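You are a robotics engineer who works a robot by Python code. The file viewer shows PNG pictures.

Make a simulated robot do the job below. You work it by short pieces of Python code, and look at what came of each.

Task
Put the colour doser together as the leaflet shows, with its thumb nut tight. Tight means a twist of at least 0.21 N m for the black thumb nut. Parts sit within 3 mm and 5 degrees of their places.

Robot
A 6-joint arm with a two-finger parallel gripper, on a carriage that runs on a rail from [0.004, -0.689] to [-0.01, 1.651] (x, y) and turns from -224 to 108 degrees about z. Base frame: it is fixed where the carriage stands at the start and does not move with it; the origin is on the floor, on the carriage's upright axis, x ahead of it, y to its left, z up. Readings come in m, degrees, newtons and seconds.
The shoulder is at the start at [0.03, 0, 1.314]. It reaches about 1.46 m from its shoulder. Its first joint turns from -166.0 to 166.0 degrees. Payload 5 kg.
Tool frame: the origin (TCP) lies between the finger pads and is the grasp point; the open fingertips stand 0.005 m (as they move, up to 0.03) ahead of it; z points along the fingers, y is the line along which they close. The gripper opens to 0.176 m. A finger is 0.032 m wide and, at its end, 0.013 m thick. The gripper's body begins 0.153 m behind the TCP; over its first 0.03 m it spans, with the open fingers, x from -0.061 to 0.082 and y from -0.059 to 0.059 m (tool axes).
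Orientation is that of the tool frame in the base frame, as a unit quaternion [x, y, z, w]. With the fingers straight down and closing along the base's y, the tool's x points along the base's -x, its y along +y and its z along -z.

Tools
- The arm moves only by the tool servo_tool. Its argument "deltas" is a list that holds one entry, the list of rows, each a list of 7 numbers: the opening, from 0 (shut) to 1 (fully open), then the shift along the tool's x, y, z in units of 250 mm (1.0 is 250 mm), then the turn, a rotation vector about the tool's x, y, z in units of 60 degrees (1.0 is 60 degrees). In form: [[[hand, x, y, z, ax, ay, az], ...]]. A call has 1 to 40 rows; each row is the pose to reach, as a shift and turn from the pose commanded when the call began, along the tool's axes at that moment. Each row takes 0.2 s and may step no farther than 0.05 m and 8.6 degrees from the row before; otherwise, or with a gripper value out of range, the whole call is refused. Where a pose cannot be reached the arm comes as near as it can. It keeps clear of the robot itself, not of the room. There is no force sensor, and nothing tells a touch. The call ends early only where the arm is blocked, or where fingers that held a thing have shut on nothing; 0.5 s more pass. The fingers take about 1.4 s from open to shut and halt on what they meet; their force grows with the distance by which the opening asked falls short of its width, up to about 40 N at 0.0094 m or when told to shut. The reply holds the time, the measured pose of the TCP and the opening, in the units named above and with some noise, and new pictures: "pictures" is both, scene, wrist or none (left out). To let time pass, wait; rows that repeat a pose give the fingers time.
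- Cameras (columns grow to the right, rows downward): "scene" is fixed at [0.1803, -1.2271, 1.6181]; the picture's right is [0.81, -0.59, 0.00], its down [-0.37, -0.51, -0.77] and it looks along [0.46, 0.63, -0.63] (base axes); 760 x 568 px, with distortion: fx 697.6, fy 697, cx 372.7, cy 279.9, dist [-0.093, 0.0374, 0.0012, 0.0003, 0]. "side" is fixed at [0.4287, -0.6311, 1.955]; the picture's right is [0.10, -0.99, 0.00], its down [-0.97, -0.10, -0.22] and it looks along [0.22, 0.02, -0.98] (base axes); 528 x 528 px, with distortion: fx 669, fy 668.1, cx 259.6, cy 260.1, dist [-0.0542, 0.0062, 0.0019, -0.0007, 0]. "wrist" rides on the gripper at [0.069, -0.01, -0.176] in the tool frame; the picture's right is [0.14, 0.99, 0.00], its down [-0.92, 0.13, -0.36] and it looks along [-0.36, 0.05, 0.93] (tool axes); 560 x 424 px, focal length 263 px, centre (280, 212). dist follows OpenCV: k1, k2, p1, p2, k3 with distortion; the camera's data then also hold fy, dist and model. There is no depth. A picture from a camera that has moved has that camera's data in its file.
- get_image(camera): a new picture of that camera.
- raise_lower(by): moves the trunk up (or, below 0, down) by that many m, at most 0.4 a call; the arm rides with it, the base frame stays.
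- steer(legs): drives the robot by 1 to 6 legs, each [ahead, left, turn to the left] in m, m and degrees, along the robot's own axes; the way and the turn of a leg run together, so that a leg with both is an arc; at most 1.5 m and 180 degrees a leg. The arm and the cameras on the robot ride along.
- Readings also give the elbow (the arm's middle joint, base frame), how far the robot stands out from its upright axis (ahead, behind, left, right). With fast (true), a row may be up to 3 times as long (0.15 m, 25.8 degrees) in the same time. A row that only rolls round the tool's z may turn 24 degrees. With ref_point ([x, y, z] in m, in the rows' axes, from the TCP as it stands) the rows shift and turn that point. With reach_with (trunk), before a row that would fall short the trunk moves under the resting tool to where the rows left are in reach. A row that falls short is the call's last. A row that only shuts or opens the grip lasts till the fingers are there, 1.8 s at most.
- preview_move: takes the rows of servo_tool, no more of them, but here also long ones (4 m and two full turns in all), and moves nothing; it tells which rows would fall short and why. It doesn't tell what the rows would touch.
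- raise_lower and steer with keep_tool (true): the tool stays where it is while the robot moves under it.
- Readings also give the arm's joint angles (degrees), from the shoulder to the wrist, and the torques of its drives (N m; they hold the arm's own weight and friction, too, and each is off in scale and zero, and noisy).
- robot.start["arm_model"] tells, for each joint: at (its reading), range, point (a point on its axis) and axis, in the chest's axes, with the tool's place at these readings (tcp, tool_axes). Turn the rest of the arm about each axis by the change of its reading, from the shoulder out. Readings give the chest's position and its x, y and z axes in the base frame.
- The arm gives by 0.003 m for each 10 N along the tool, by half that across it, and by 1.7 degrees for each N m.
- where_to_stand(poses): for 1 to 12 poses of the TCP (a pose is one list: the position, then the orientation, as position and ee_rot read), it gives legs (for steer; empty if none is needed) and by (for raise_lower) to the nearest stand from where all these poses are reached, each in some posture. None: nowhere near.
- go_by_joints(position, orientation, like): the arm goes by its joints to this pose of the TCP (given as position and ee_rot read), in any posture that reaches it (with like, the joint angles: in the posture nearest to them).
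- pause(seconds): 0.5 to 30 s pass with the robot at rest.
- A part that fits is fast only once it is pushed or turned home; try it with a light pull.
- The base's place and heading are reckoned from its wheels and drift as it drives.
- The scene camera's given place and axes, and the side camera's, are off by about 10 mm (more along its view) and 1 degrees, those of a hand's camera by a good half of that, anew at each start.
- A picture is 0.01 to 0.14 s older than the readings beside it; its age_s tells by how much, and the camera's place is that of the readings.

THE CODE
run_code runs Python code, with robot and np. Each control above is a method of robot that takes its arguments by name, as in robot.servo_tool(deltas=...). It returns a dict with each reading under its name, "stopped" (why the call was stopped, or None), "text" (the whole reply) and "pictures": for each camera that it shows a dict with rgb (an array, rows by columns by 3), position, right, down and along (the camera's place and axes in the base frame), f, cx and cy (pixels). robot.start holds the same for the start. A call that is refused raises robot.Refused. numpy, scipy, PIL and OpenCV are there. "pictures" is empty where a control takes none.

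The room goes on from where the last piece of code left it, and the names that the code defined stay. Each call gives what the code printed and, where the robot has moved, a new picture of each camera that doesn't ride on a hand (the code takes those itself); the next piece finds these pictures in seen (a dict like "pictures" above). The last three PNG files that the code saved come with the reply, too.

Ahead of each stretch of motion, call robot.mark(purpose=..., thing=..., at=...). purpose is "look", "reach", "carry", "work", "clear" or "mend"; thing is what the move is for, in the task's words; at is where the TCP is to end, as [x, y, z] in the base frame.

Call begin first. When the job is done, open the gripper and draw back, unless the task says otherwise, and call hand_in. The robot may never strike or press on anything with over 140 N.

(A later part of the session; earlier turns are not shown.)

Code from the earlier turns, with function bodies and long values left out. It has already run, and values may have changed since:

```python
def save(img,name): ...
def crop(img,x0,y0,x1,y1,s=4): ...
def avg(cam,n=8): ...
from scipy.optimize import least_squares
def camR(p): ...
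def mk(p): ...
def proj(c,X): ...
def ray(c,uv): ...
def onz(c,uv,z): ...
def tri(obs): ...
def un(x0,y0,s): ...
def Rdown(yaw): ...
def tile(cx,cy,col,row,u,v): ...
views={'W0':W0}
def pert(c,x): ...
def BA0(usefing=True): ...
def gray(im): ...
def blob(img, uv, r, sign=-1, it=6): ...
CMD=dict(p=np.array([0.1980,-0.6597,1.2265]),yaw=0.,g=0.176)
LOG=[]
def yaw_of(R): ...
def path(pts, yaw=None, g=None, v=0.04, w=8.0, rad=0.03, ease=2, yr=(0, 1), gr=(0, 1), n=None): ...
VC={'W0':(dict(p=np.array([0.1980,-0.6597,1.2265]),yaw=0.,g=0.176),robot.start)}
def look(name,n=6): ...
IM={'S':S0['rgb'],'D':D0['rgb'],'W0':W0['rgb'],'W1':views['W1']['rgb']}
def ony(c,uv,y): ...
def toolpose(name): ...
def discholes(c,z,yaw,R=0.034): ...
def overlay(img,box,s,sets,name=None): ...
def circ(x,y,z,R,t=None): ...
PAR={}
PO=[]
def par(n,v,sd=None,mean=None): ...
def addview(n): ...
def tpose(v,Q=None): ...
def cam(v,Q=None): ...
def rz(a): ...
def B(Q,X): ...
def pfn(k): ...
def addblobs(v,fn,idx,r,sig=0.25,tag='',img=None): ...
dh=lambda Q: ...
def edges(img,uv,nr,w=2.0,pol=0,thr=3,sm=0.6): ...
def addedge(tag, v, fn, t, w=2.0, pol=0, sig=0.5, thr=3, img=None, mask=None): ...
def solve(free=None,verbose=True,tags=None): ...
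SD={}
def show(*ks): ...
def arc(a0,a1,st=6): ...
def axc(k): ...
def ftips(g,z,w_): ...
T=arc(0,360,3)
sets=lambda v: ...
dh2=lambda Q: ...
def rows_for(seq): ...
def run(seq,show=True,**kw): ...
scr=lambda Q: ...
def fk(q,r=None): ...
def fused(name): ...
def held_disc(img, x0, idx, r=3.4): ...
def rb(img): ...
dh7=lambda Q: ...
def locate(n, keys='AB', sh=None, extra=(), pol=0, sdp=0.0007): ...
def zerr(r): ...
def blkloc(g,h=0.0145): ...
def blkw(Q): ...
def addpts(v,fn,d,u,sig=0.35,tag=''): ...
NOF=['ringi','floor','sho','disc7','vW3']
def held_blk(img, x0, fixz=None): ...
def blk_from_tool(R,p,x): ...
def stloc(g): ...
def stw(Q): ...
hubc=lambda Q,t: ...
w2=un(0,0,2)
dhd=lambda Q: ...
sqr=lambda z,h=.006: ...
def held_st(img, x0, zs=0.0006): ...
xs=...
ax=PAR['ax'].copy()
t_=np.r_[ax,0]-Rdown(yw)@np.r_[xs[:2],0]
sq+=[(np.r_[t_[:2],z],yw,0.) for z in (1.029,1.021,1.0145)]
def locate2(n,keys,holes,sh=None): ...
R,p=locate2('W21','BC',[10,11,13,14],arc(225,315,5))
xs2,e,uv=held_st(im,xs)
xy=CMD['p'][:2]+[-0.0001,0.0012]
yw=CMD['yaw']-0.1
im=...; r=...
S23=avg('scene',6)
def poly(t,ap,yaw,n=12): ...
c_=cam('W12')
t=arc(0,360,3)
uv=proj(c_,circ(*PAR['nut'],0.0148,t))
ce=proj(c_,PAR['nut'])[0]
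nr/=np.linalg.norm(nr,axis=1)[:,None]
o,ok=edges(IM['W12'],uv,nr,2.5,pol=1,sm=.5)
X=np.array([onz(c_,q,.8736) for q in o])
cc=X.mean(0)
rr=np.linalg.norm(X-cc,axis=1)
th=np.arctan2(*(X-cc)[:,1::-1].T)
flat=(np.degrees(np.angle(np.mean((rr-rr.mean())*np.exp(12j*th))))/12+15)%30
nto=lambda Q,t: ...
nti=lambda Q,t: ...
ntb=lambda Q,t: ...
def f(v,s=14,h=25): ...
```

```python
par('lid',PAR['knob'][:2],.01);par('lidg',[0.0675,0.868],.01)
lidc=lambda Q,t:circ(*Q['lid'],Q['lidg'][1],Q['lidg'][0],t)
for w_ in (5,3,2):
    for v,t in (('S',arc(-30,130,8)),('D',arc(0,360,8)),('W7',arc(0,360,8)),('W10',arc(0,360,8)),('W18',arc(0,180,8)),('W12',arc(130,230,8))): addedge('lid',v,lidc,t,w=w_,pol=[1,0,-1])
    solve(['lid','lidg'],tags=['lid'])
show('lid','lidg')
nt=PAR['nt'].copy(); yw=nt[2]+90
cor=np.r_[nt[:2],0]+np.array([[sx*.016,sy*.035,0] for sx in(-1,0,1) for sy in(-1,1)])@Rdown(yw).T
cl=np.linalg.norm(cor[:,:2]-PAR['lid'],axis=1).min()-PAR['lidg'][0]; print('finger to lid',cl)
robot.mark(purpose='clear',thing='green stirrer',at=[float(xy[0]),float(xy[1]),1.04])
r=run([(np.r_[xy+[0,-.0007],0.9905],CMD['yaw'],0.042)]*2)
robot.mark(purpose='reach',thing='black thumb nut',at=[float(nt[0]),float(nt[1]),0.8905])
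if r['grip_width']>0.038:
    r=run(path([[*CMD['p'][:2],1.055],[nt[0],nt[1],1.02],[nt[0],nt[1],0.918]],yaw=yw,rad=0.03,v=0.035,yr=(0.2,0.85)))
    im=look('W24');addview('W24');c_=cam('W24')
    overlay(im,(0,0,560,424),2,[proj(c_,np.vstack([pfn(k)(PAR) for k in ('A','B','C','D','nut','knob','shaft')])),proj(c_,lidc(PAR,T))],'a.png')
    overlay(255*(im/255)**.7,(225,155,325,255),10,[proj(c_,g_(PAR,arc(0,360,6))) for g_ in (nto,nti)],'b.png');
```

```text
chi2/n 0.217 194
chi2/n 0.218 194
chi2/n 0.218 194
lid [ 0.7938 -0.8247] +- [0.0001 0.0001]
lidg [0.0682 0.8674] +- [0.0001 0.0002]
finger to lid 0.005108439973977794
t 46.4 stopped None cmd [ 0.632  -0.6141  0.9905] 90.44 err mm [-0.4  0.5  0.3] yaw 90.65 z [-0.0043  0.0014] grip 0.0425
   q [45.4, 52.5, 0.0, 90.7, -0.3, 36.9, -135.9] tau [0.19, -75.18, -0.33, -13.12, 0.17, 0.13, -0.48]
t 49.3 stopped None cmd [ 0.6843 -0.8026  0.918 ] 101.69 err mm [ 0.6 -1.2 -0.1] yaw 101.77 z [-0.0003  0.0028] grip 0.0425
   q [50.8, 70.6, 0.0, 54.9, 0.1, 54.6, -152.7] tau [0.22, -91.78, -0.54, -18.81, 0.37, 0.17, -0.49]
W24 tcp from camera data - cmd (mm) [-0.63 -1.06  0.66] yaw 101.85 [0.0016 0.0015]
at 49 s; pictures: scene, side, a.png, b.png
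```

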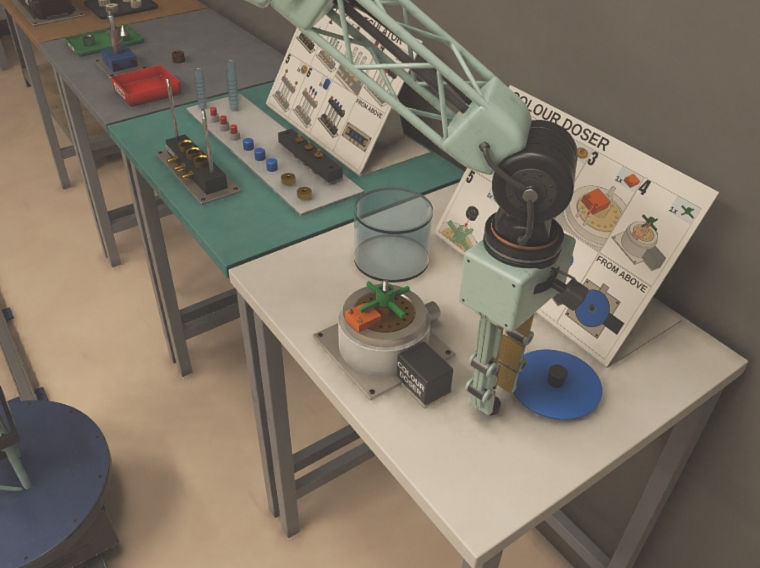

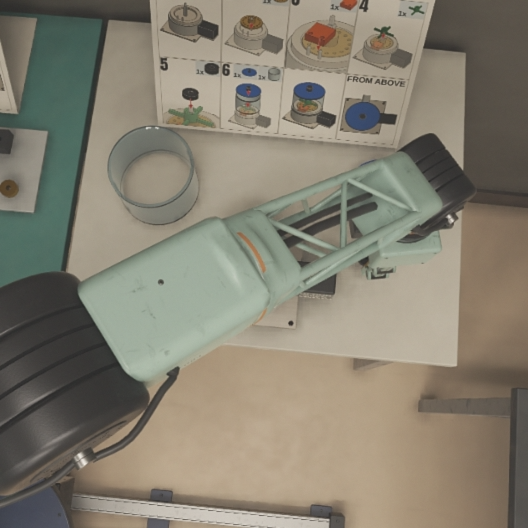

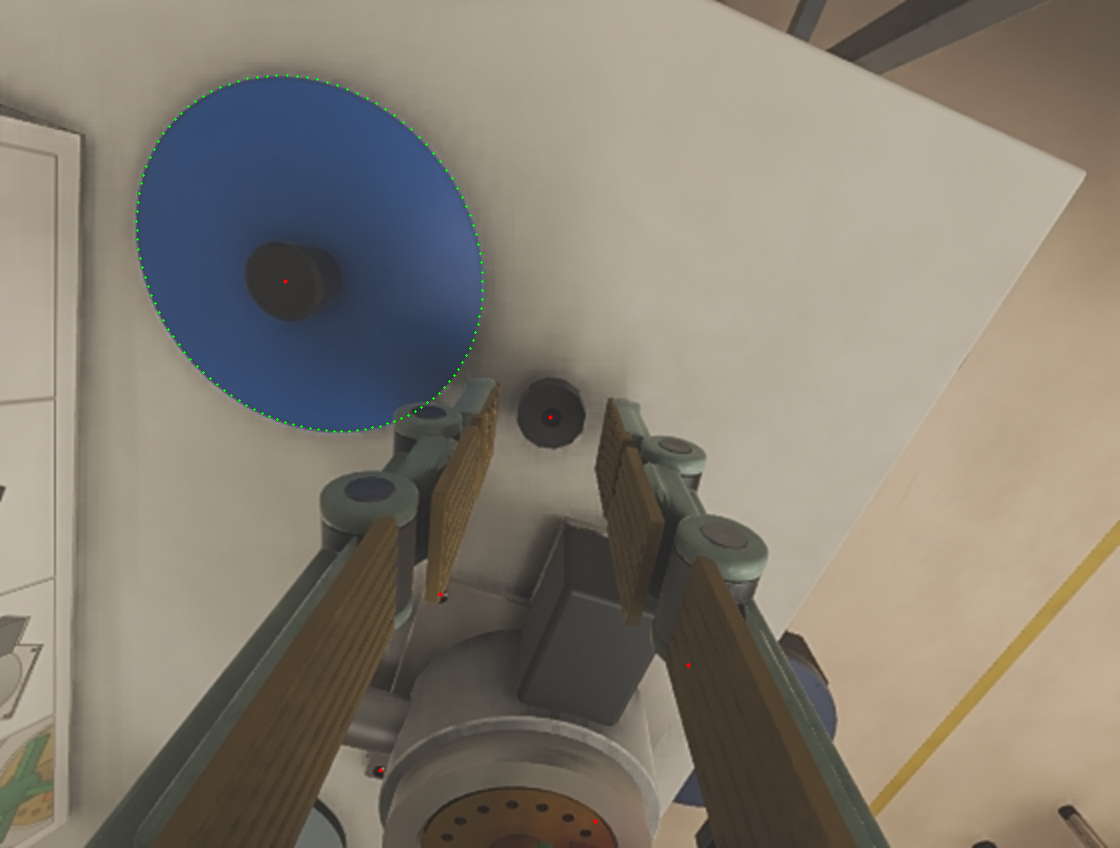

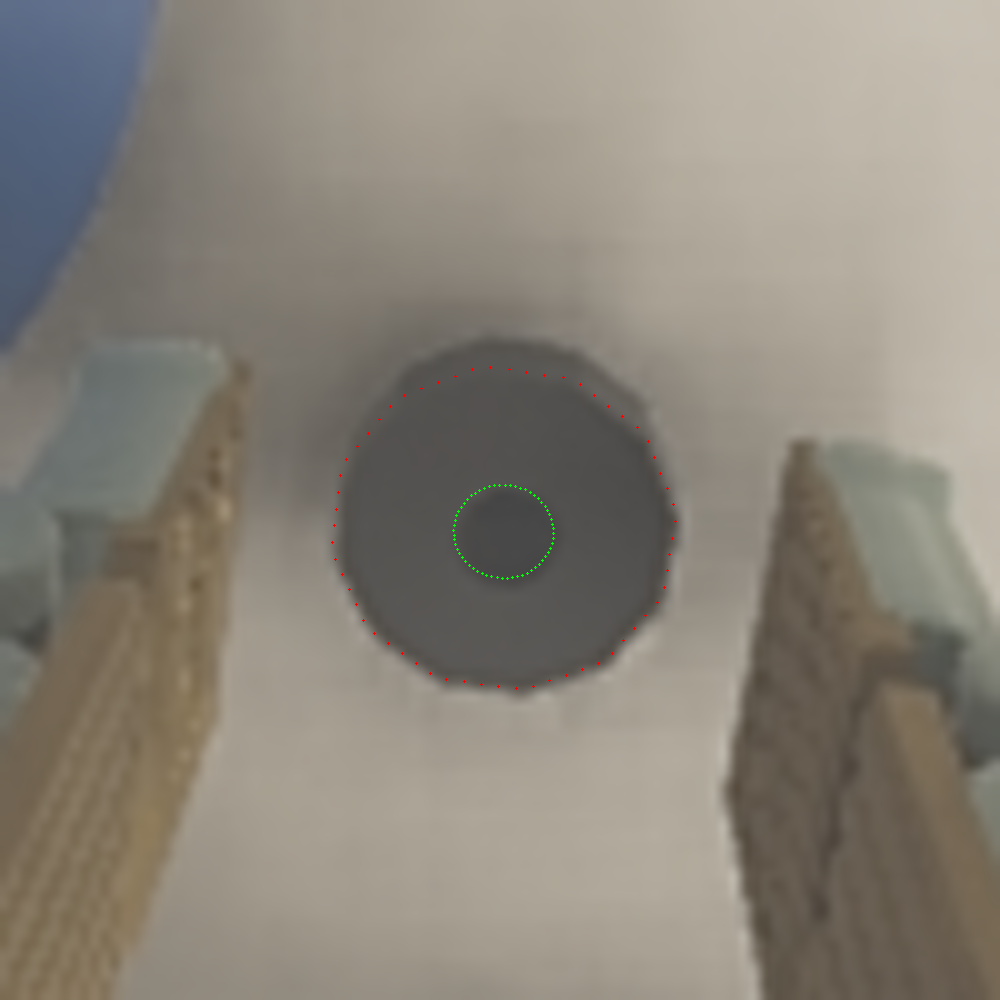

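```python
addedge('lid','W24',lidc,np.r_[arc(-170,110,8)],pol=[1,0,-1]);addedge('nto','W24',nto,arc(20,185,8),pol=1);addedge('nti','W24',nti,arc(0,360,20),pol=1,thr=1)
PO.append(('W24',pfn('T2'),np.atleast_2d(w2(1086,174)),.8,'w24'));PO.append(('W24',pfn('D'),np.atleast_2d(w2(379,772)),.4,'w24'))
addblobs('W24',dhd,[10,11,12,13,14],2.2,tag='dd',sig=.4)
solve([k for k in PAR if k not in NOF]); show('nt','ntg','ax','cM','zt','ztop')
R,p=tpose('W24');print(p-CMD['p'],yaw_of(R),R[:2,2]); nt=PAR['nt'].copy()
def held_nut(img,x0,zs=.0005,hole=True):
    # nut's top face in the tool frame: far outline and bore
    c=cam('T');g=PAR['ntg'];x=np.array(x0,float);t1=arc(115,246,5);t2=arc(0,360,15);t3=arc(-55,56,5)
    def curves(x,dt=0): return np.vstack([circ(*x[:3],poly(t1-dt,g[0],x[3]),t1-dt),circ(*x[:3],g[2],t2-dt),circ(x[0],x[1],x[2]+0.0118,poly(t3-dt,g[0],x[3]),t3-dt)])
    for it in range(4):
        uv=proj(c,curves(x));tg=proj(c,curves(x,1e-3))-uv;tg/=np.linalg.norm(tg,axis=1)[:,None];nr=np.c_[-tg[:,1],tg[:,0]]
        o,ok=edges(img,uv,nr,2.5 if it<2 else 1.5,pol=1,thr=.8)
        if not hole: ok[len(t1):len(t1)+len(t2)]=False
        q=least_squares(lambda x:np.r_[((proj(c,curves(x))-o)*nr).sum(1)[ok]/.3,(x[2]-x0[2])/zs,(x[3]-x0[3])/10],x,loss='soft_l1',x_scale='jac');x=q.x
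    return x,(ok.sum(),round(float(np.std(q.fun)*.3),2)),proj(c,curves(x))
err=(p+R@[0,0,.02]-CMD['p'])[:2]
tgt=np.r_[nt[:2]-err*0.5,0.8908]
r=run(path([tgt],yaw=nt[2]+90,v=0.012))
im=look('W25'); xn,e,uv=held_nut(im,[0,0,0.8908-PAR['ntg'][1],0]);print(xn,e)
if not r['stopped'] and abs(xn[0])<0.0008 and abs(xn[1])<0.002 and e[0]>50:
    r=run([(tgt,CMD['yaw'],0.0)])
    im=look('W26'); xn,e,uv=held_nut(im,xn);print(xn,e)
overlay(255*(im/255)**.7,(225,165,325,265),10,[uv],'a.png');
```

```text
chi2/n 0.522 1571
nt [ 0.6841 -0.8025 11.6549] +- [0.0002 0.0002 0.9747]
ntg [0.0145 0.8734 0.0044] +- [0.0001 0.0004 0.0001]
ax [ 0.6322 -0.6152] +- [0.0001 0.0001]
cM [ 0.0048 -0.0121  0.0042 -0.0058  0.0008 -0.0071] +- [0.0002 0.0002 0.0003 0.0008 0.0007 0.0007]
zt [0.8579] +- [0.0005]
ztop [0.9901] +- [0.0004]
[ 0.0007 -0.0011  0.    ] 101.8174830060582 [-0.0011  0.0011]
t 50.4 stopped None cmd [ 0.6837 -0.802   0.8908] 101.65 err mm [-0.4 -0.1  0.2] yaw 101.77 z [0.0013 0.0016] grip 0.0425
   q [50.8, 72.2, 0.0, 54.8, 0.1, 53.1, -152.7] tau [-0.02, -93.45, -0.34, -18.14, 0.16, 0.05, -0.48]
W25 tcp from camera data - cmd (mm) [-1.19 -0.39 -0.85] yaw 101.87 [0.0012 0.0011]
[-0.001  -0.0001  0.0178 -0.5453] (np.int64(71), 0.3)
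at 50 s; pictures: scene, side, a.png
```

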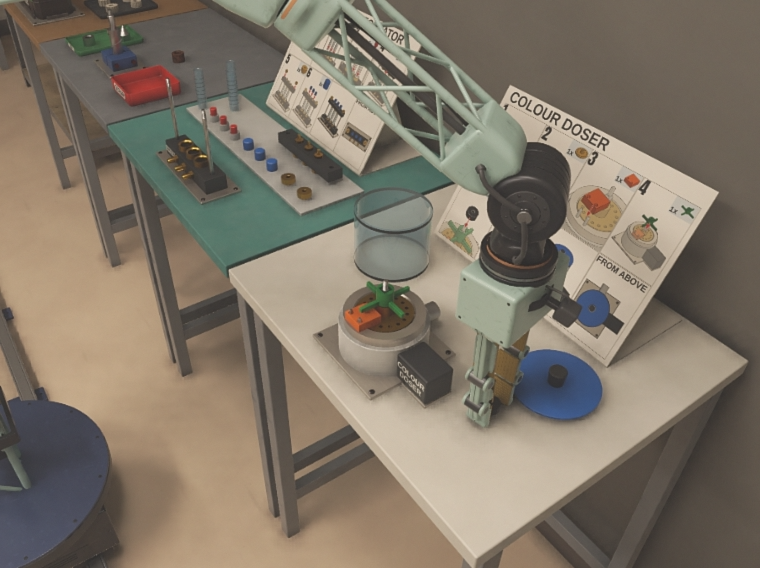

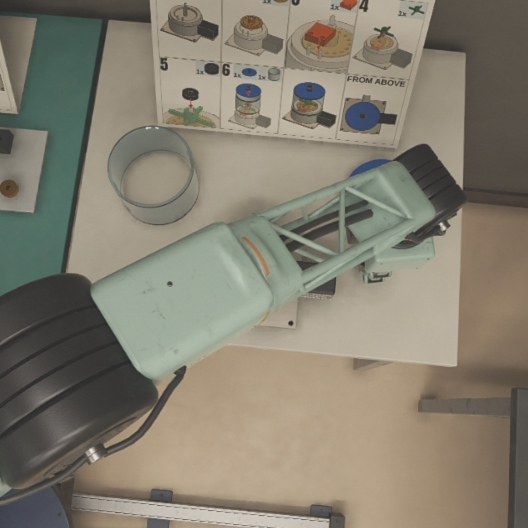

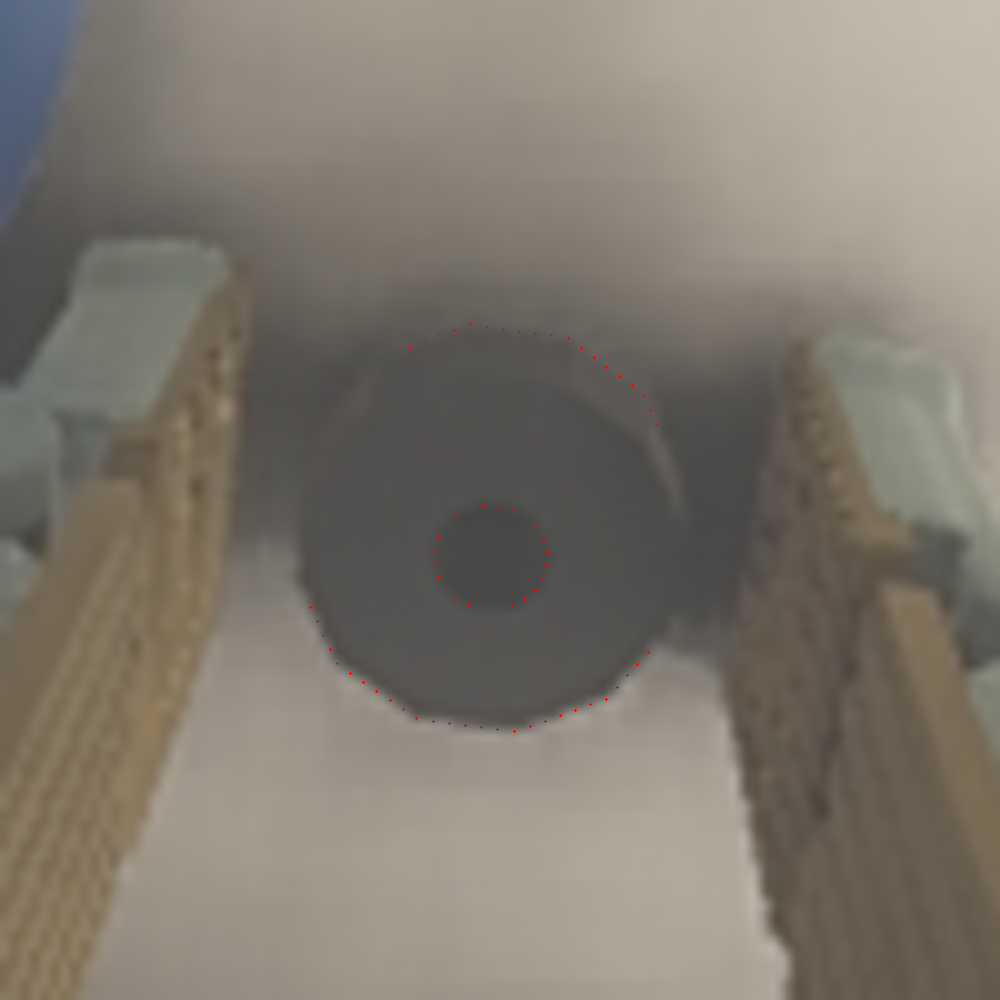

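```python
tgt=CMD['p']+Rdown(CMD['yaw'])@[-0.0009,0,0]
r=run([(tgt,CMD['yaw'],0.036),(tgt,CMD['yaw'],0.0)])
im=look('W26'); xn,e,uv=held_nut(im,[0,0,0.0174,0]);print(xn,e)
overlay(255*(im/255)**.7,(225,165,325,265),8,[uv],'b.png')
if 0.026<r['grip_width']<0.031 and not r['stopped']:
    ax=PAR['ax'].copy(); yw=122.
    t_=np.r_[ax,0]-Rdown(yw)@np.r_[xn[:2],0]
    robot.mark(purpose='carry',thing='black thumb nut',at=[float(t_[0]),float(t_[1]),1.02])
    p=CMD['p']
    r=run(path([[p[0],p[1],0.985],[p[0]-.02,p[1]+.07,1.055],[t_[0],t_[1],1.055],[t_[0],t_[1],1.027]],yaw=yw,v=0.032,rad=0.03,yr=(0.15,0.8),ease=3)); print(zerr(r))
    im=look('W27'); R,p=locate2('W27','C',[10,11,13,14,15],arc(250,345,5))
    xn2,e,uv=held_nut(im,xn);print(xn2,e); print('nut - axis',p+R@(xn[:3]+[0,0,.0155])-np.r_[ax,0])
    c_=cam('W27')
    overlay(im,(185,70,375,270),6,[uv,proj(c_,np.vstack([pfn(k)(PAR) for k in ('B','C','D','shaft')])),proj(c_,dhd(PAR)),proj(c_,axc('shi')(PAR,T))],'a.png');
```

```text
t 51.4 stopped None cmd [ 0.6835 -0.8011  0.8908] 101.65 err mm [ 0.6 -0.6 -0.4] yaw 101.77 z [0.0013 0.0016] grip 0.0302
   q [50.7, 72.1, 0.0, 55.0, 0.1, 53.0, -152.7] tau [0.18, -92.2, -0.48, -18.43, 0.3, 0.14, -0.47]
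W26 tcp from camera data - cmd (mm) [ 0.76 -0.99 -1.47] yaw 101.84 [-0.0004  0.0003]
[-0.     -0.0001  0.0177  1.2178] (np.int64(60), 0.32)
t 54.7 stopped None cmd [ 0.6321 -0.6153  1.027 ] 122.0 err mm [ 0.8 -0.3 -1.5] yaw 122.1 z [ 0.0018 -0.001 ] grip 0.0302
   q [45.5, 50.3, 0.0, 90.5, 0.0, 39.1, -167.6] tau [0.08, -76.8, -0.22, -14.75, 0.15, 0.15, -0.42]
-1.1530602501963472
W27 tcp from camera data - cmd (mm) [ 0.94 -0.95 -2.38] yaw 121.94 [ 0.0016 -0.0021]
W27 tcp [ 0.6329 -0.6159  1.0254] - cmd mm [ 0.75 -0.69 -1.57] yaw 122.03 [ 0.0012 -0.0017]
5
chi2/n 0.887 37
W27 tcp [ 0.6329 -0.616   1.0256] - cmd mm [ 0.79 -0.78 -1.4 ] yaw 122.01 [ 0.0013 -0.0015]
[ 0.0027 -0.0003  0.0126  3.5834] (np.int64(59), 0.62)
nut - axis [ 0.0008 -0.0008  0.9924]
at 55 s; pictures: scene, side, b.png, a.png
```

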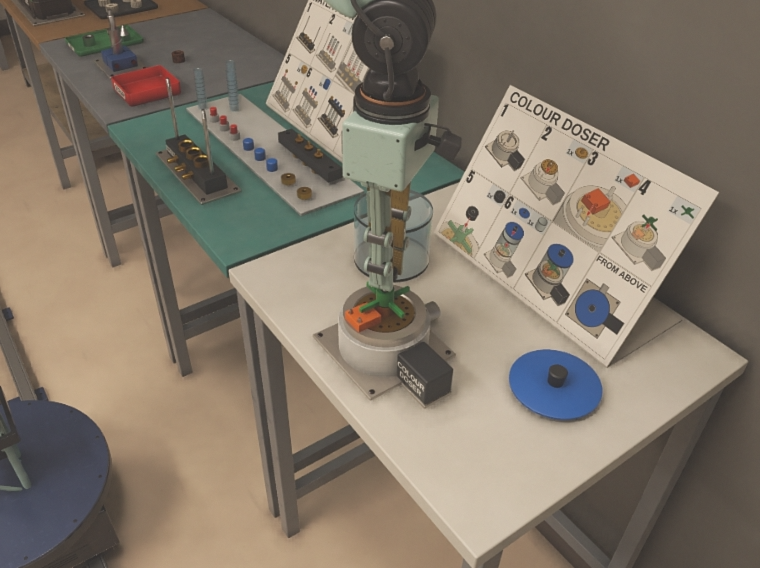

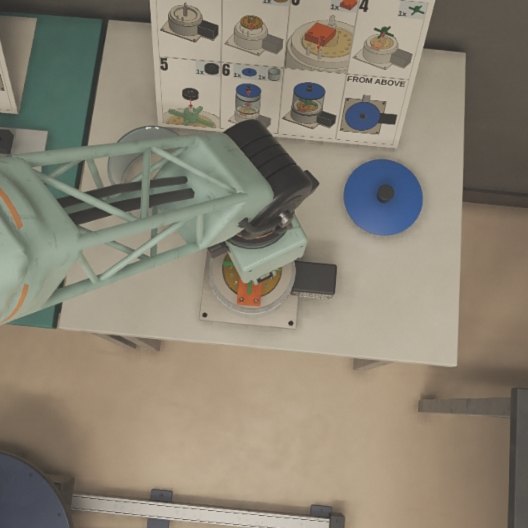

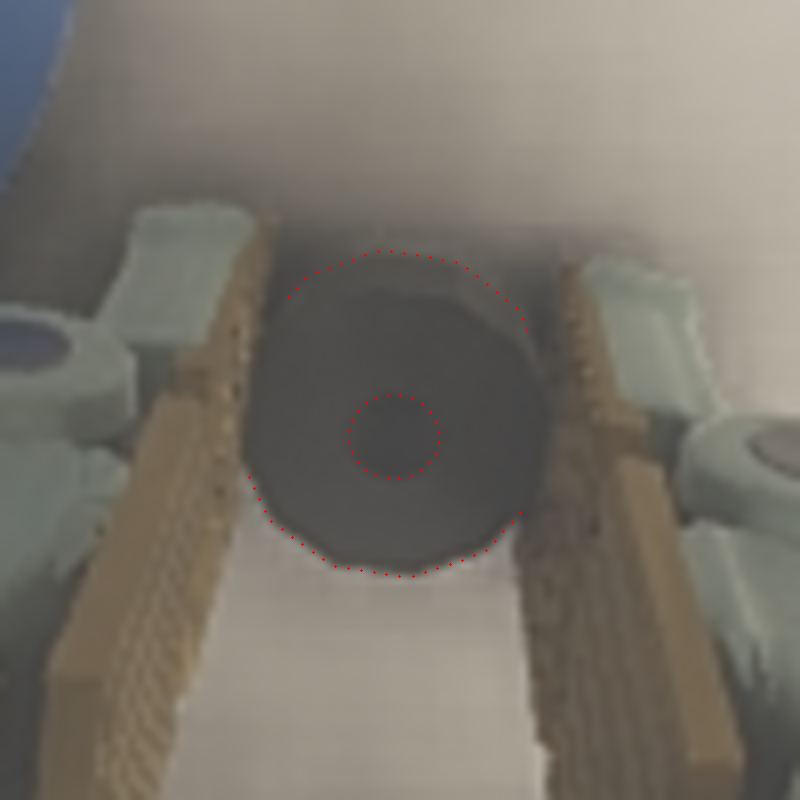

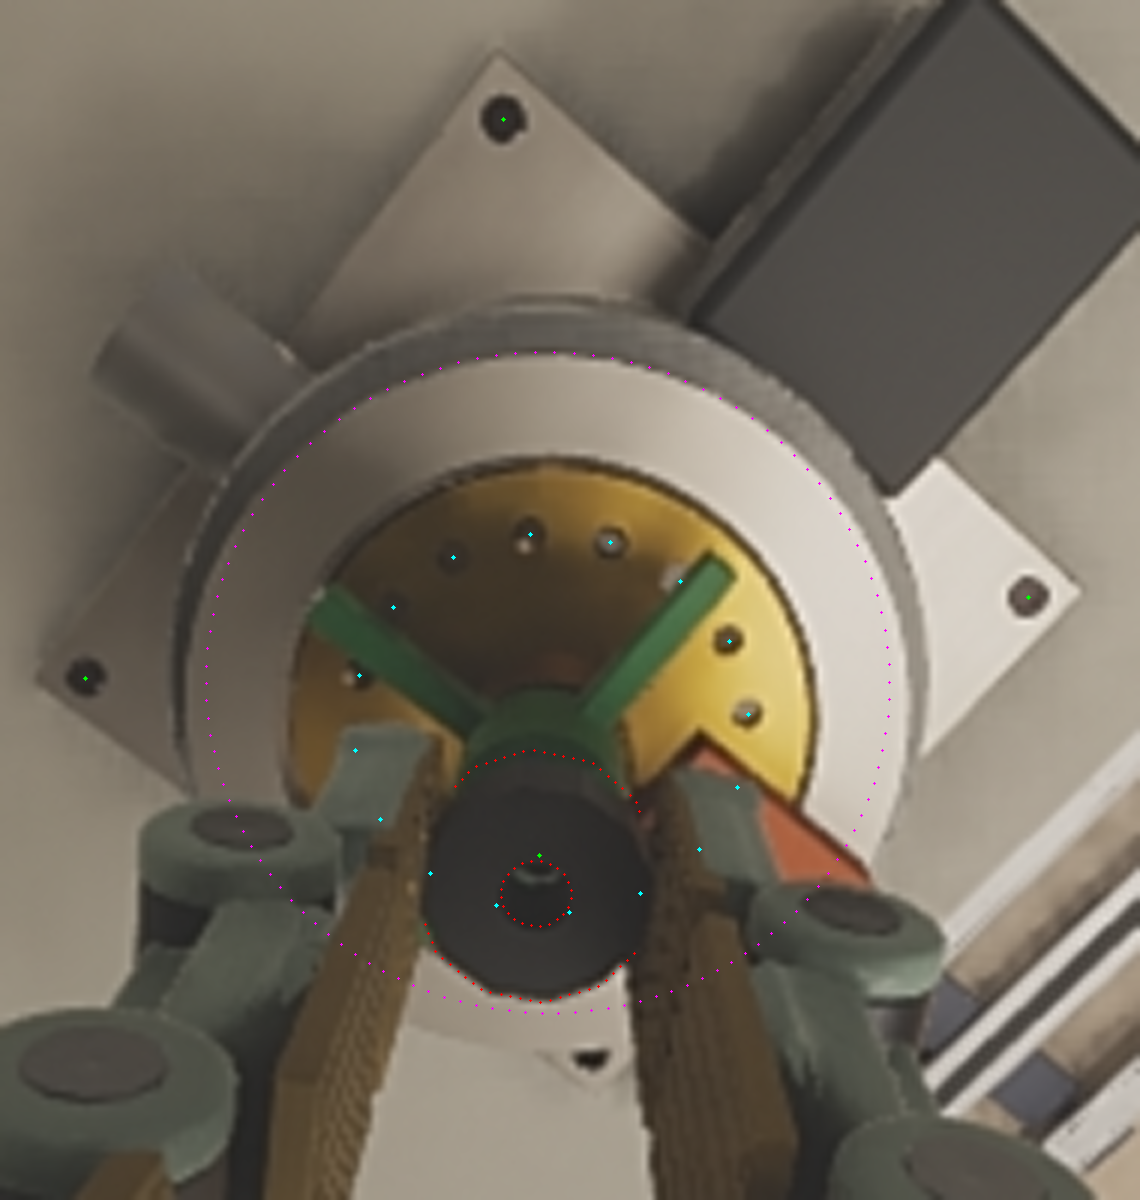

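```python
xy=CMD['p'][:2]+[-0.0006,0.0007]; yw=CMD['yaw']
r=run([(np.r_[xy,z],yw,0.) for z in (1.026,1.024,1.022,1.020)]); print(zerr(r))
im=look('W28'); R,p=locate2('W28','BCD',[10,11,13,14,15],arc(250,345,5)); print('nut - axis',p+R@(xn[:3]+[0,0,.0152])-np.r_[ax,0])
overlay(im,(185,70,375,270),5,[],'a.png');
```

```text
t 55.9 stopped None cmd [ 0.6315 -0.6146  1.02  ] 122.0 err mm [-2.  -0.6 -1.9] yaw 122.1 z [ 0.0018 -0.001 ] grip 0.0302
   q [45.6, 50.6, 0.0, 90.8, 0.0, 38.5, -167.6] tau [-0.42, -77.83, -0.52, -15.22, 0.22, 0.21, -0.52]
-1.0193886465148516
W28 tcp from camera data - cmd (mm) [ 0.9  -1.18 -2.53] yaw 121.88 [ 0.0028 -0.002 ]
W28 tcp [ 0.6316 -0.6153  1.0186] - cmd mm [ 0.07 -0.79 -1.38] yaw 121.96 [ 0.0021 -0.0015]
5
chi2/n 0.962 41
W28 tcp [ 0.6319 -0.6153  1.0188] - cmd mm [ 0.34 -0.71 -1.18] yaw 121.96 [ 0.0014 -0.0018]
nut - axis [-0.0002 -0.0001  0.9859]
at 56 s; pictures: scene, side, a.png
```

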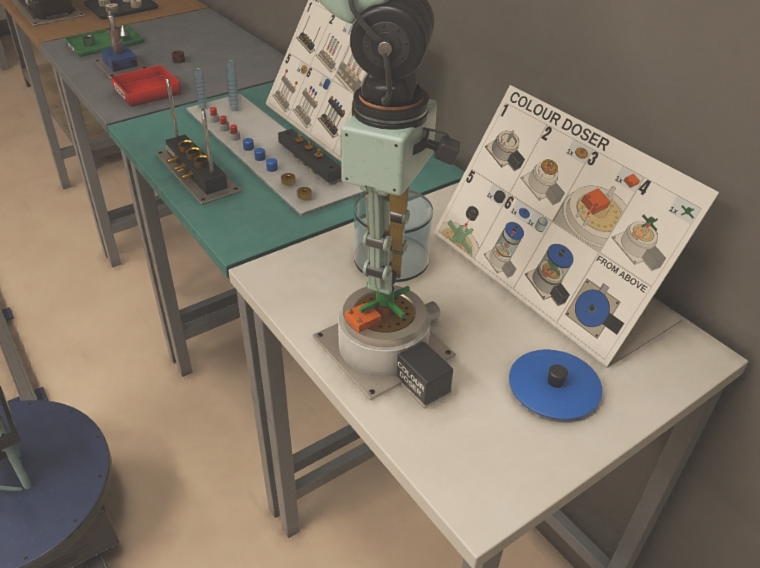

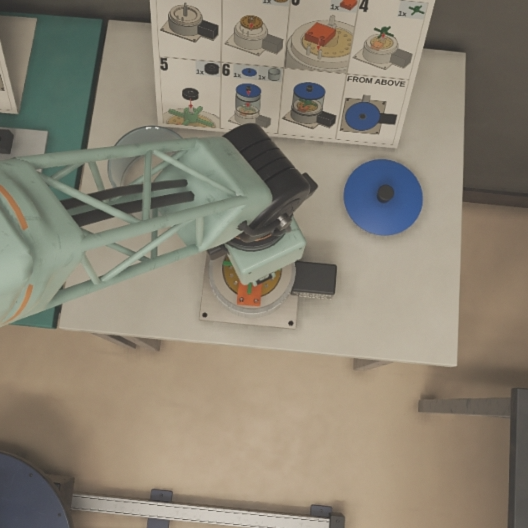

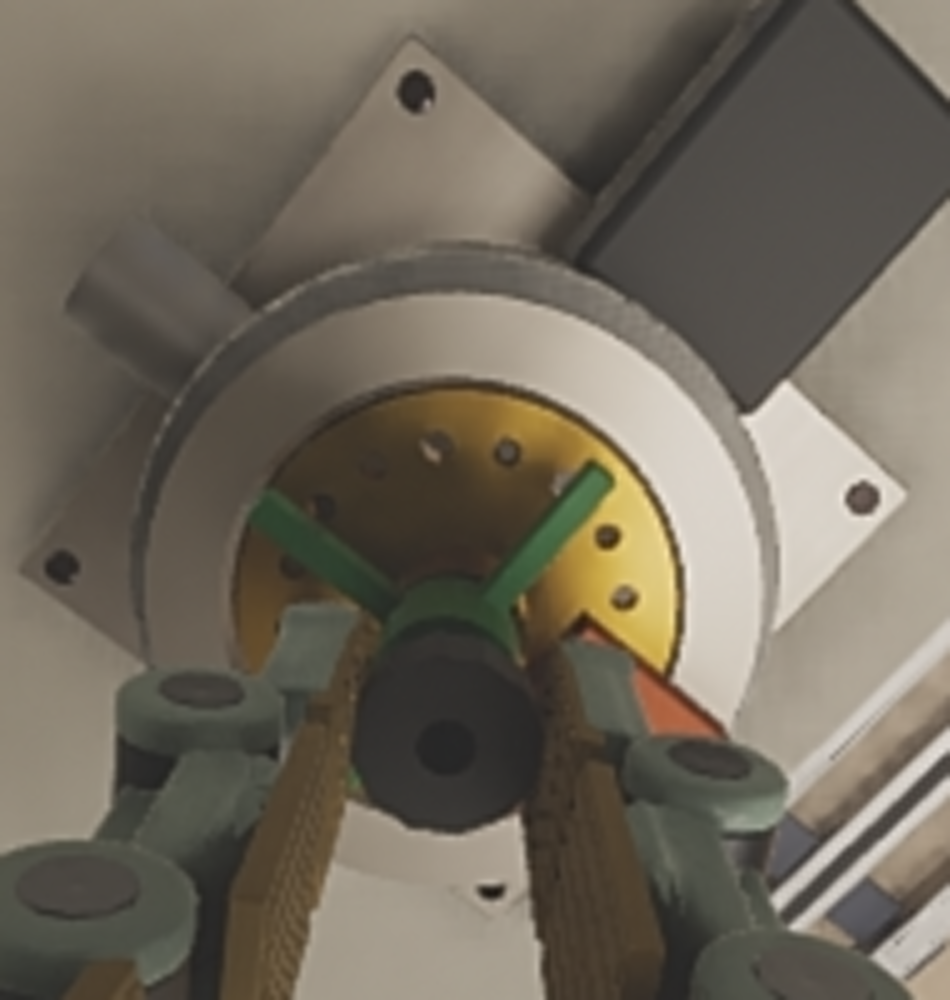

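```python
for z in (1.016,1.013,1.0105):
    r=run(path([[*xy,z]],v=0.002,ease=0)); print(zerr(r))
    if zerr(r)>0.2 or r['joint torques'][1]>-75 or r['stopped']: break
im=look('W29'); R,p=locate2('W29','BCD',[10,11,13,14,15],arc(250,345,5)); print('nut - axis',p+R@(xn[:3]+[0,0,.0152])-np.r_[ax,0])
overlay(im,(185,70,375,270),5,[],'a.png'); print(r['text'])
```

```text
t 56.8 stopped None cmd [ 0.6315 -0.6146  1.016 ] 122.0 err mm [-0.4 -0.4 -0.6] yaw 122.1 z [ 0.0018 -0.001 ] grip 0.0302
   q [45.6, 50.8, 0.0, 90.8, 0.0, 38.2, -167.6] tau [0.04, -77.77, -0.45, -14.94, 0.28, 0.09, -0.51]
0.13182322421556592
t 57.4 stopped None cmd [ 0.6315 -0.6146  1.013 ] 122.0 err mm [ 0.2 -0.7 -0.2] yaw 122.1 z [ 0.0018 -0.001 ] grip 0.0302
   q [45.6, 51.0, 0.0, 90.9, -0.1, 38.0, -167.5] tau [-0.28, -77.36, -0.4, -15.09, 0.18, 0.13, -0.51]
0.04678267059077257
t 57.9 stopped None cmd [ 0.6315 -0.6146  1.0105] 122.0 err mm [0.5 0.8 0.3] yaw 121.95 z [-0.001  -0.0017] grip 0.0302
   q [45.5, 51.1, 0.0, 90.8, -0.2, 38.0, -167.3] tau [-0.39, -72.59, -0.37, -13.9, 0.39, -0.14, -0.51]
1.1315190780927242
W29 tcp from camera data - cmd (mm) [-1.16  0.33  0.34] yaw 121.86 [ 0.0006 -0.0025]
W29 tcp [ 0.6318 -0.6146  1.0117] - cmd mm [ 0.22 -0.1   1.22] yaw 121.91 [-0.0001 -0.0027]
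5
chi2/n 0.98 41
W29 tcp [ 0.6319 -0.6146  1.012 ] - cmd mm [ 0.36 -0.03  1.47] yaw 121.9 [-0.0004 -0.003 ]
nut - axis [-0.0003  0.0006  0.9791]
time: 57.9
position: [0.632, -0.6138, 1.0108]
ee_rot: [0.874, -0.485, 0.0, 0.001]
grip_width: 0.0302
joint angles: [45.5, 51.1, 0.0, 90.8, -0.2, 38.0, -167.3]
joint torques: [-0.39, -72.59, -0.37, -13.9, 0.39, -0.14, -0.51]
elbow: [0.4046, -0.3801, 1.6876]
joints allow a turn about the tool's z of: [340.0, 0.0]
trunk travel left (down, up): [-0.281, 0.069]
robot x, y, heading: [-0.0001, 0.001, -0.2]
stands out: [0.704, 0.247, 1.882, 0.92]
chest position: [0.0002, -0.0001, 1.315]
chest axes: [[1.0, -0.0009, 0.0001], [0.0009, 1.0, -0.0002], [-0.0001, 0.0002, 1.0]]
at 58 s; pictures: scene, side, a.png
```

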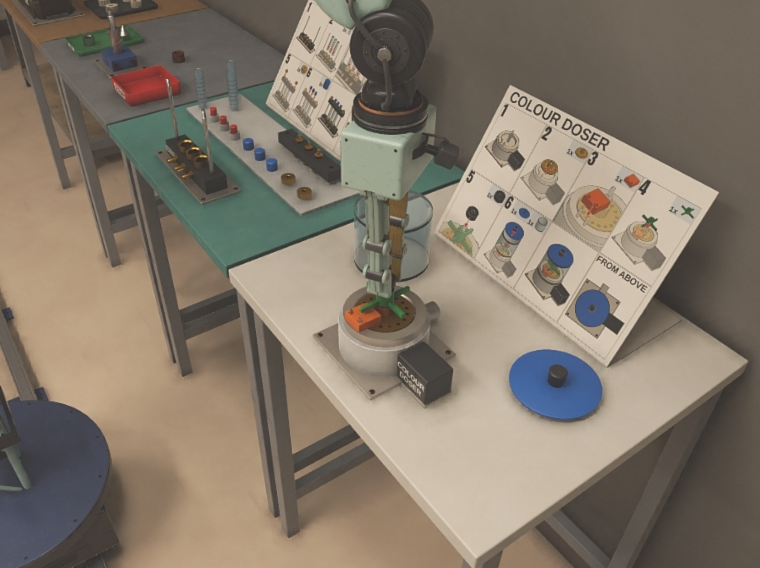

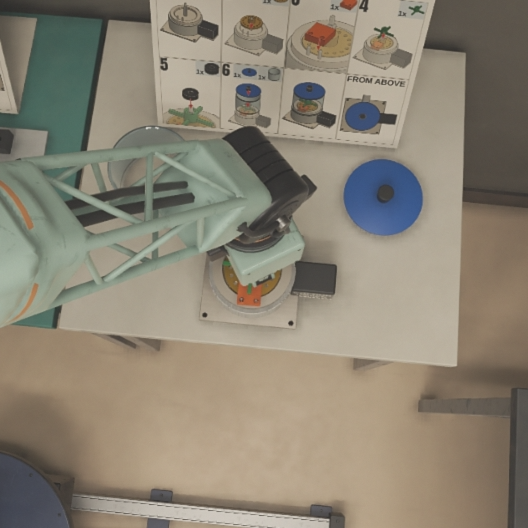

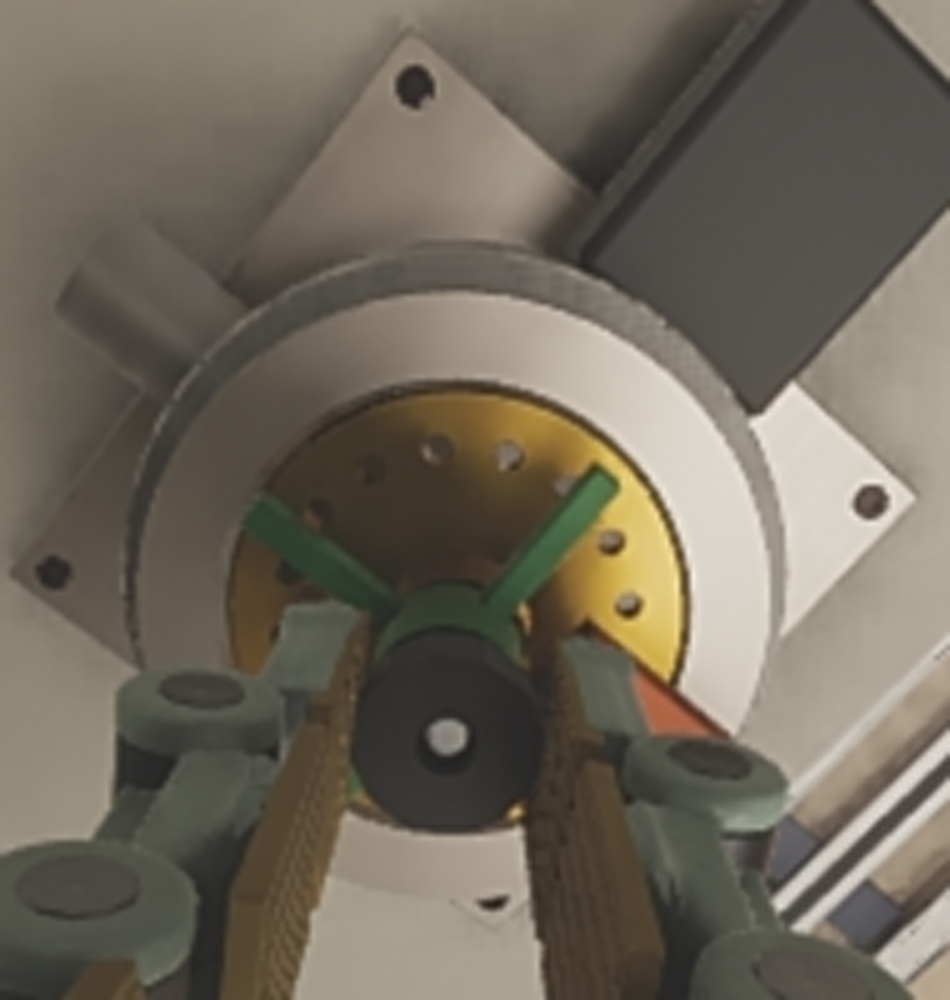

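```python
robot.mark(purpose='work',thing='black thumb nut',at=[float(xy[0]),float(xy[1]),1.0085])
def visloc(n,verbose=False):
    # pose of a wrist view taken on the doser's axis, from whatever screws, holes and rim face the camera
    addview(n); par('v'+n,np.zeros(6),[.001,.001,.001]+[.0015]*3); tag='loc'+n; az=CMD['yaw']+180+5
    df=lambda a_:abs((a_-az+180)%360-180)
    for k,a_ in dict(A=135,B=225,C=315,D=45).items():
        if df(a_)<75:
            X=np.ravel(pfn(k)(PAR)); c=cam(n); t=arc(0,360,30); uv=proj(c,circ(*X,.0042,t)); ce=proj(c,X)[0]
            for it in range(3):
                nr=uv-ce; nr/=np.linalg.norm(nr,axis=1)[:,None]; o,ok=edges(IM[n],uv,nr,2,pol=1)
                if ok.sum()<7: break
                d=np.linalg.lstsq(np.c_[nr,np.ones(12)][ok],((o-uv)*nr).sum(1)[ok],rcond=None)[0]; uv=uv+d[:2]; ce=ce+d[:2]
            if ok.sum()>=7: PO.append((n,pfn(k),np.atleast_2d(ce),0.15,tag))
    solve(['v'+n],tags=[tag],verbose=False)
    addedge(tag,n,axc('shi'),arc(az-45,az+46,5),w=1.5); solve(['v'+n],tags=[tag],verbose=False)
    R,p=tpose(n); print('   ',n,'tcp z %.4f'%p[2],'sd %.4f'%SD['v'+n][2],'nut-axis mm',np.round(((p+R@[0,0,.025])[:2]-PAR['ax'])*1e3,2),'yaw %.2f'%yaw_of(R)); return R,p
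NV=[100]
def chk():
    NV[0]+=1; n='W%d'%NV[0]; views[n]=avg('wrist',3); VC[n]=LOG[-1]; return visloc(n)
def turn(deg,dz=0,g=0.,step=22):
    p=CMD['p']+[0,0,dz]; y=CMD['yaw']; sq=[]; s=np.sign(deg)
    if dz: sq.append((p,y+s*min(8,abs(deg)),g)); y=sq[0][1]
    rem=CMD['yaw']+deg-y; n=int(np.ceil(abs(rem)/step-1e-9))
    sq+=[(p,y+rem*(i+1)/n,g) for i in range(n)]
    return run(sq)
chk()
for i in range(3):
    r=turn(-110,dz=-0.0004); R,p=chk()
    if r['stopped'] or r['joint torques'][6]>-0.25: break
save(crop(IM['W%d'%NV[0]],185,70,375,270,5),'a.png')
```

```text
W101 tcp z 1.0105 sd 0.0009 nut-axis mm [-0.22  0.27] yaw 121.90
t 59.7 stopped None cmd [ 0.6315 -0.6146  1.0101] 12.0 err mm [ 0.6 -0.   2.1] yaw 12.17 z [-0.0022  0.0018] grip 0.0302
   q [45.5, 51.2, 0.0, 90.4, 0.1, 38.5, -57.9] tau [2.86, -74.1, -0.45, -12.7, -0.39, 0.38, -0.63]
    W102 tcp z 1.0120 sd 0.0005 nut-axis mm [0.2  0.17] yaw 12.32
t 61.5 stopped None cmd [ 0.6315 -0.6146  1.0097] -98.0 err mm [-0.7  0.4  0.1] yaw -97.7 z [ 0.0013 -0.0015] grip 0.0302
   q [45.6, 51.1, 0.0, 90.7, 0.0, 38.0, 52.2] tau [-2.02, -73.33, -0.52, -12.32, 1.0, 0.73, -0.52]
    W103 tcp z 1.0113 sd 0.0005 nut-axis mm [ 0.16 -0.37] yaw -97.76
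t 63.3 stopped None cmd [ 0.6315 -0.6146  1.0093] -208.0 err mm [-0.3 -0.2  0.9] yaw 152.12 z [-0.0005 -0.0019] grip 0.0302
   q [45.6, 51.1, 0.0, 90.9, -0.1, 37.8, 162.4] tau [-0.82, -73.14, -0.35, -14.38, 0.16, -0.22, -0.66]
    W104 tcp z 1.0113 sd 0.0005 nut-axis mm [-0.4   0.02] yaw 152.13
at 63 s; pictures: scene, side, a.png
```

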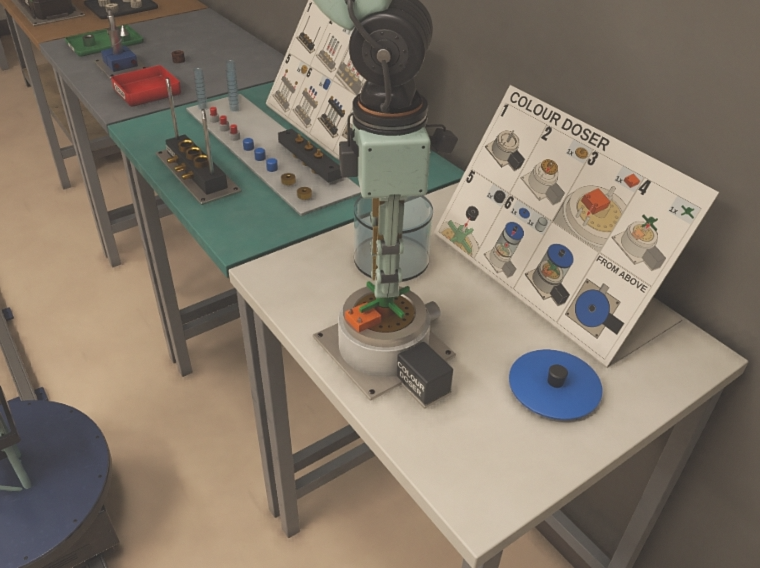

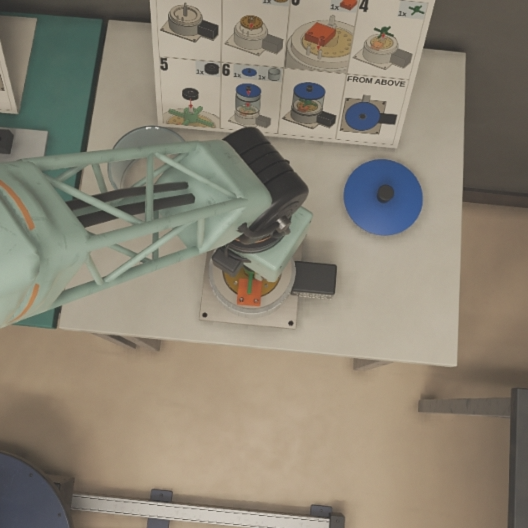

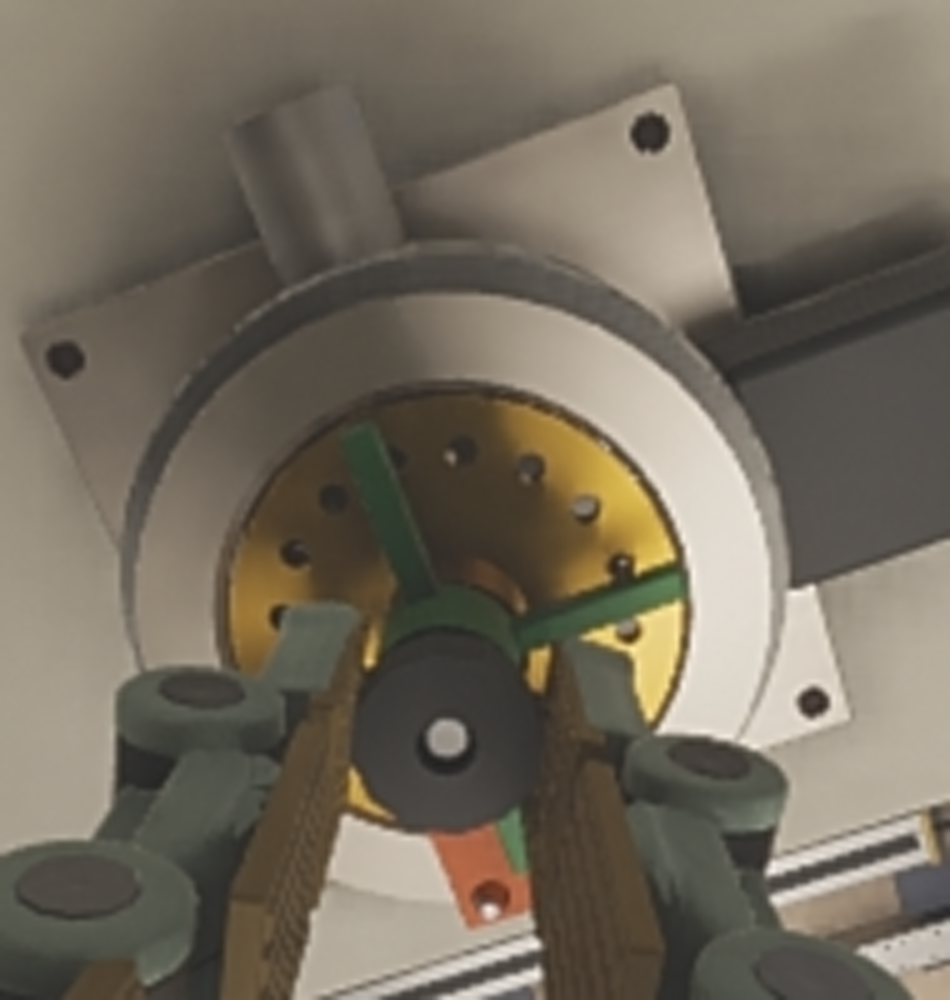

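```python
def studpx(n):
    return blob(IM[n],un(185,70,5)(446,738),4.0,sign=1)
for n in ('W101','W102','W103','W104'): print(n,studpx(n))
def regrip(back=330,z=None):
    p=CMD['p'].copy(); y=CMD['yaw']
    if z is not None: p[2]=z
    n=int(np.ceil(back/23.9))
    r=run([(CMD['p'].copy(),y,0.042)]+[(p,y+2,0.042)]+[(p,y+2+(back-2)*(i+1)/n,0.042) for i in range(n)])
    return r
r=regrip(z=1.0108); R,p=chk(); im=IM['W%d'%NV[0]]
xn3,e,uv=held_nut(im,[0,0,0.0174,0],zs=.0001);print(xn3,e,studpx('W%d'%NV[0]))
save(np.hstack([crop(255*(IM[n]/255)**.7,250,190,300,245,6) for n in ('W101','W102','W103','W104','W105')]),'b.png')
overlay(255*(im/255)**.7,(225,165,325,265),9,[uv],'a.png');
```

```text
W101 [274.1953 216.8062]
W102 [274.0473 217.3128]
W103 [273.7812 217.2531]
W104 [274.012  217.1316]
t 68.1 stopped None cmd [ 0.6315 -0.6146  1.0108] 122.0 err mm [-0.  -0.5 -1.1] yaw 122.36 z [-0.001  -0.0018] grip 0.0427
   q [45.5, 51.2, 0.0, 90.8, -0.2, 38.0, -167.8] tau [-1.23, -76.67, -0.51, -14.15, 0.32, 0.04, -0.55]
    W105 tcp z 1.0092 sd 0.0009 nut-axis mm [-0.47 -0.26] yaw 122.35
[-0.0002 -0.0006  0.0172  0.    ] (np.int64(65), 0.68) [273.2702 217.6584]
at 68 s; pictures: scene, side, b.png, a.png
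```

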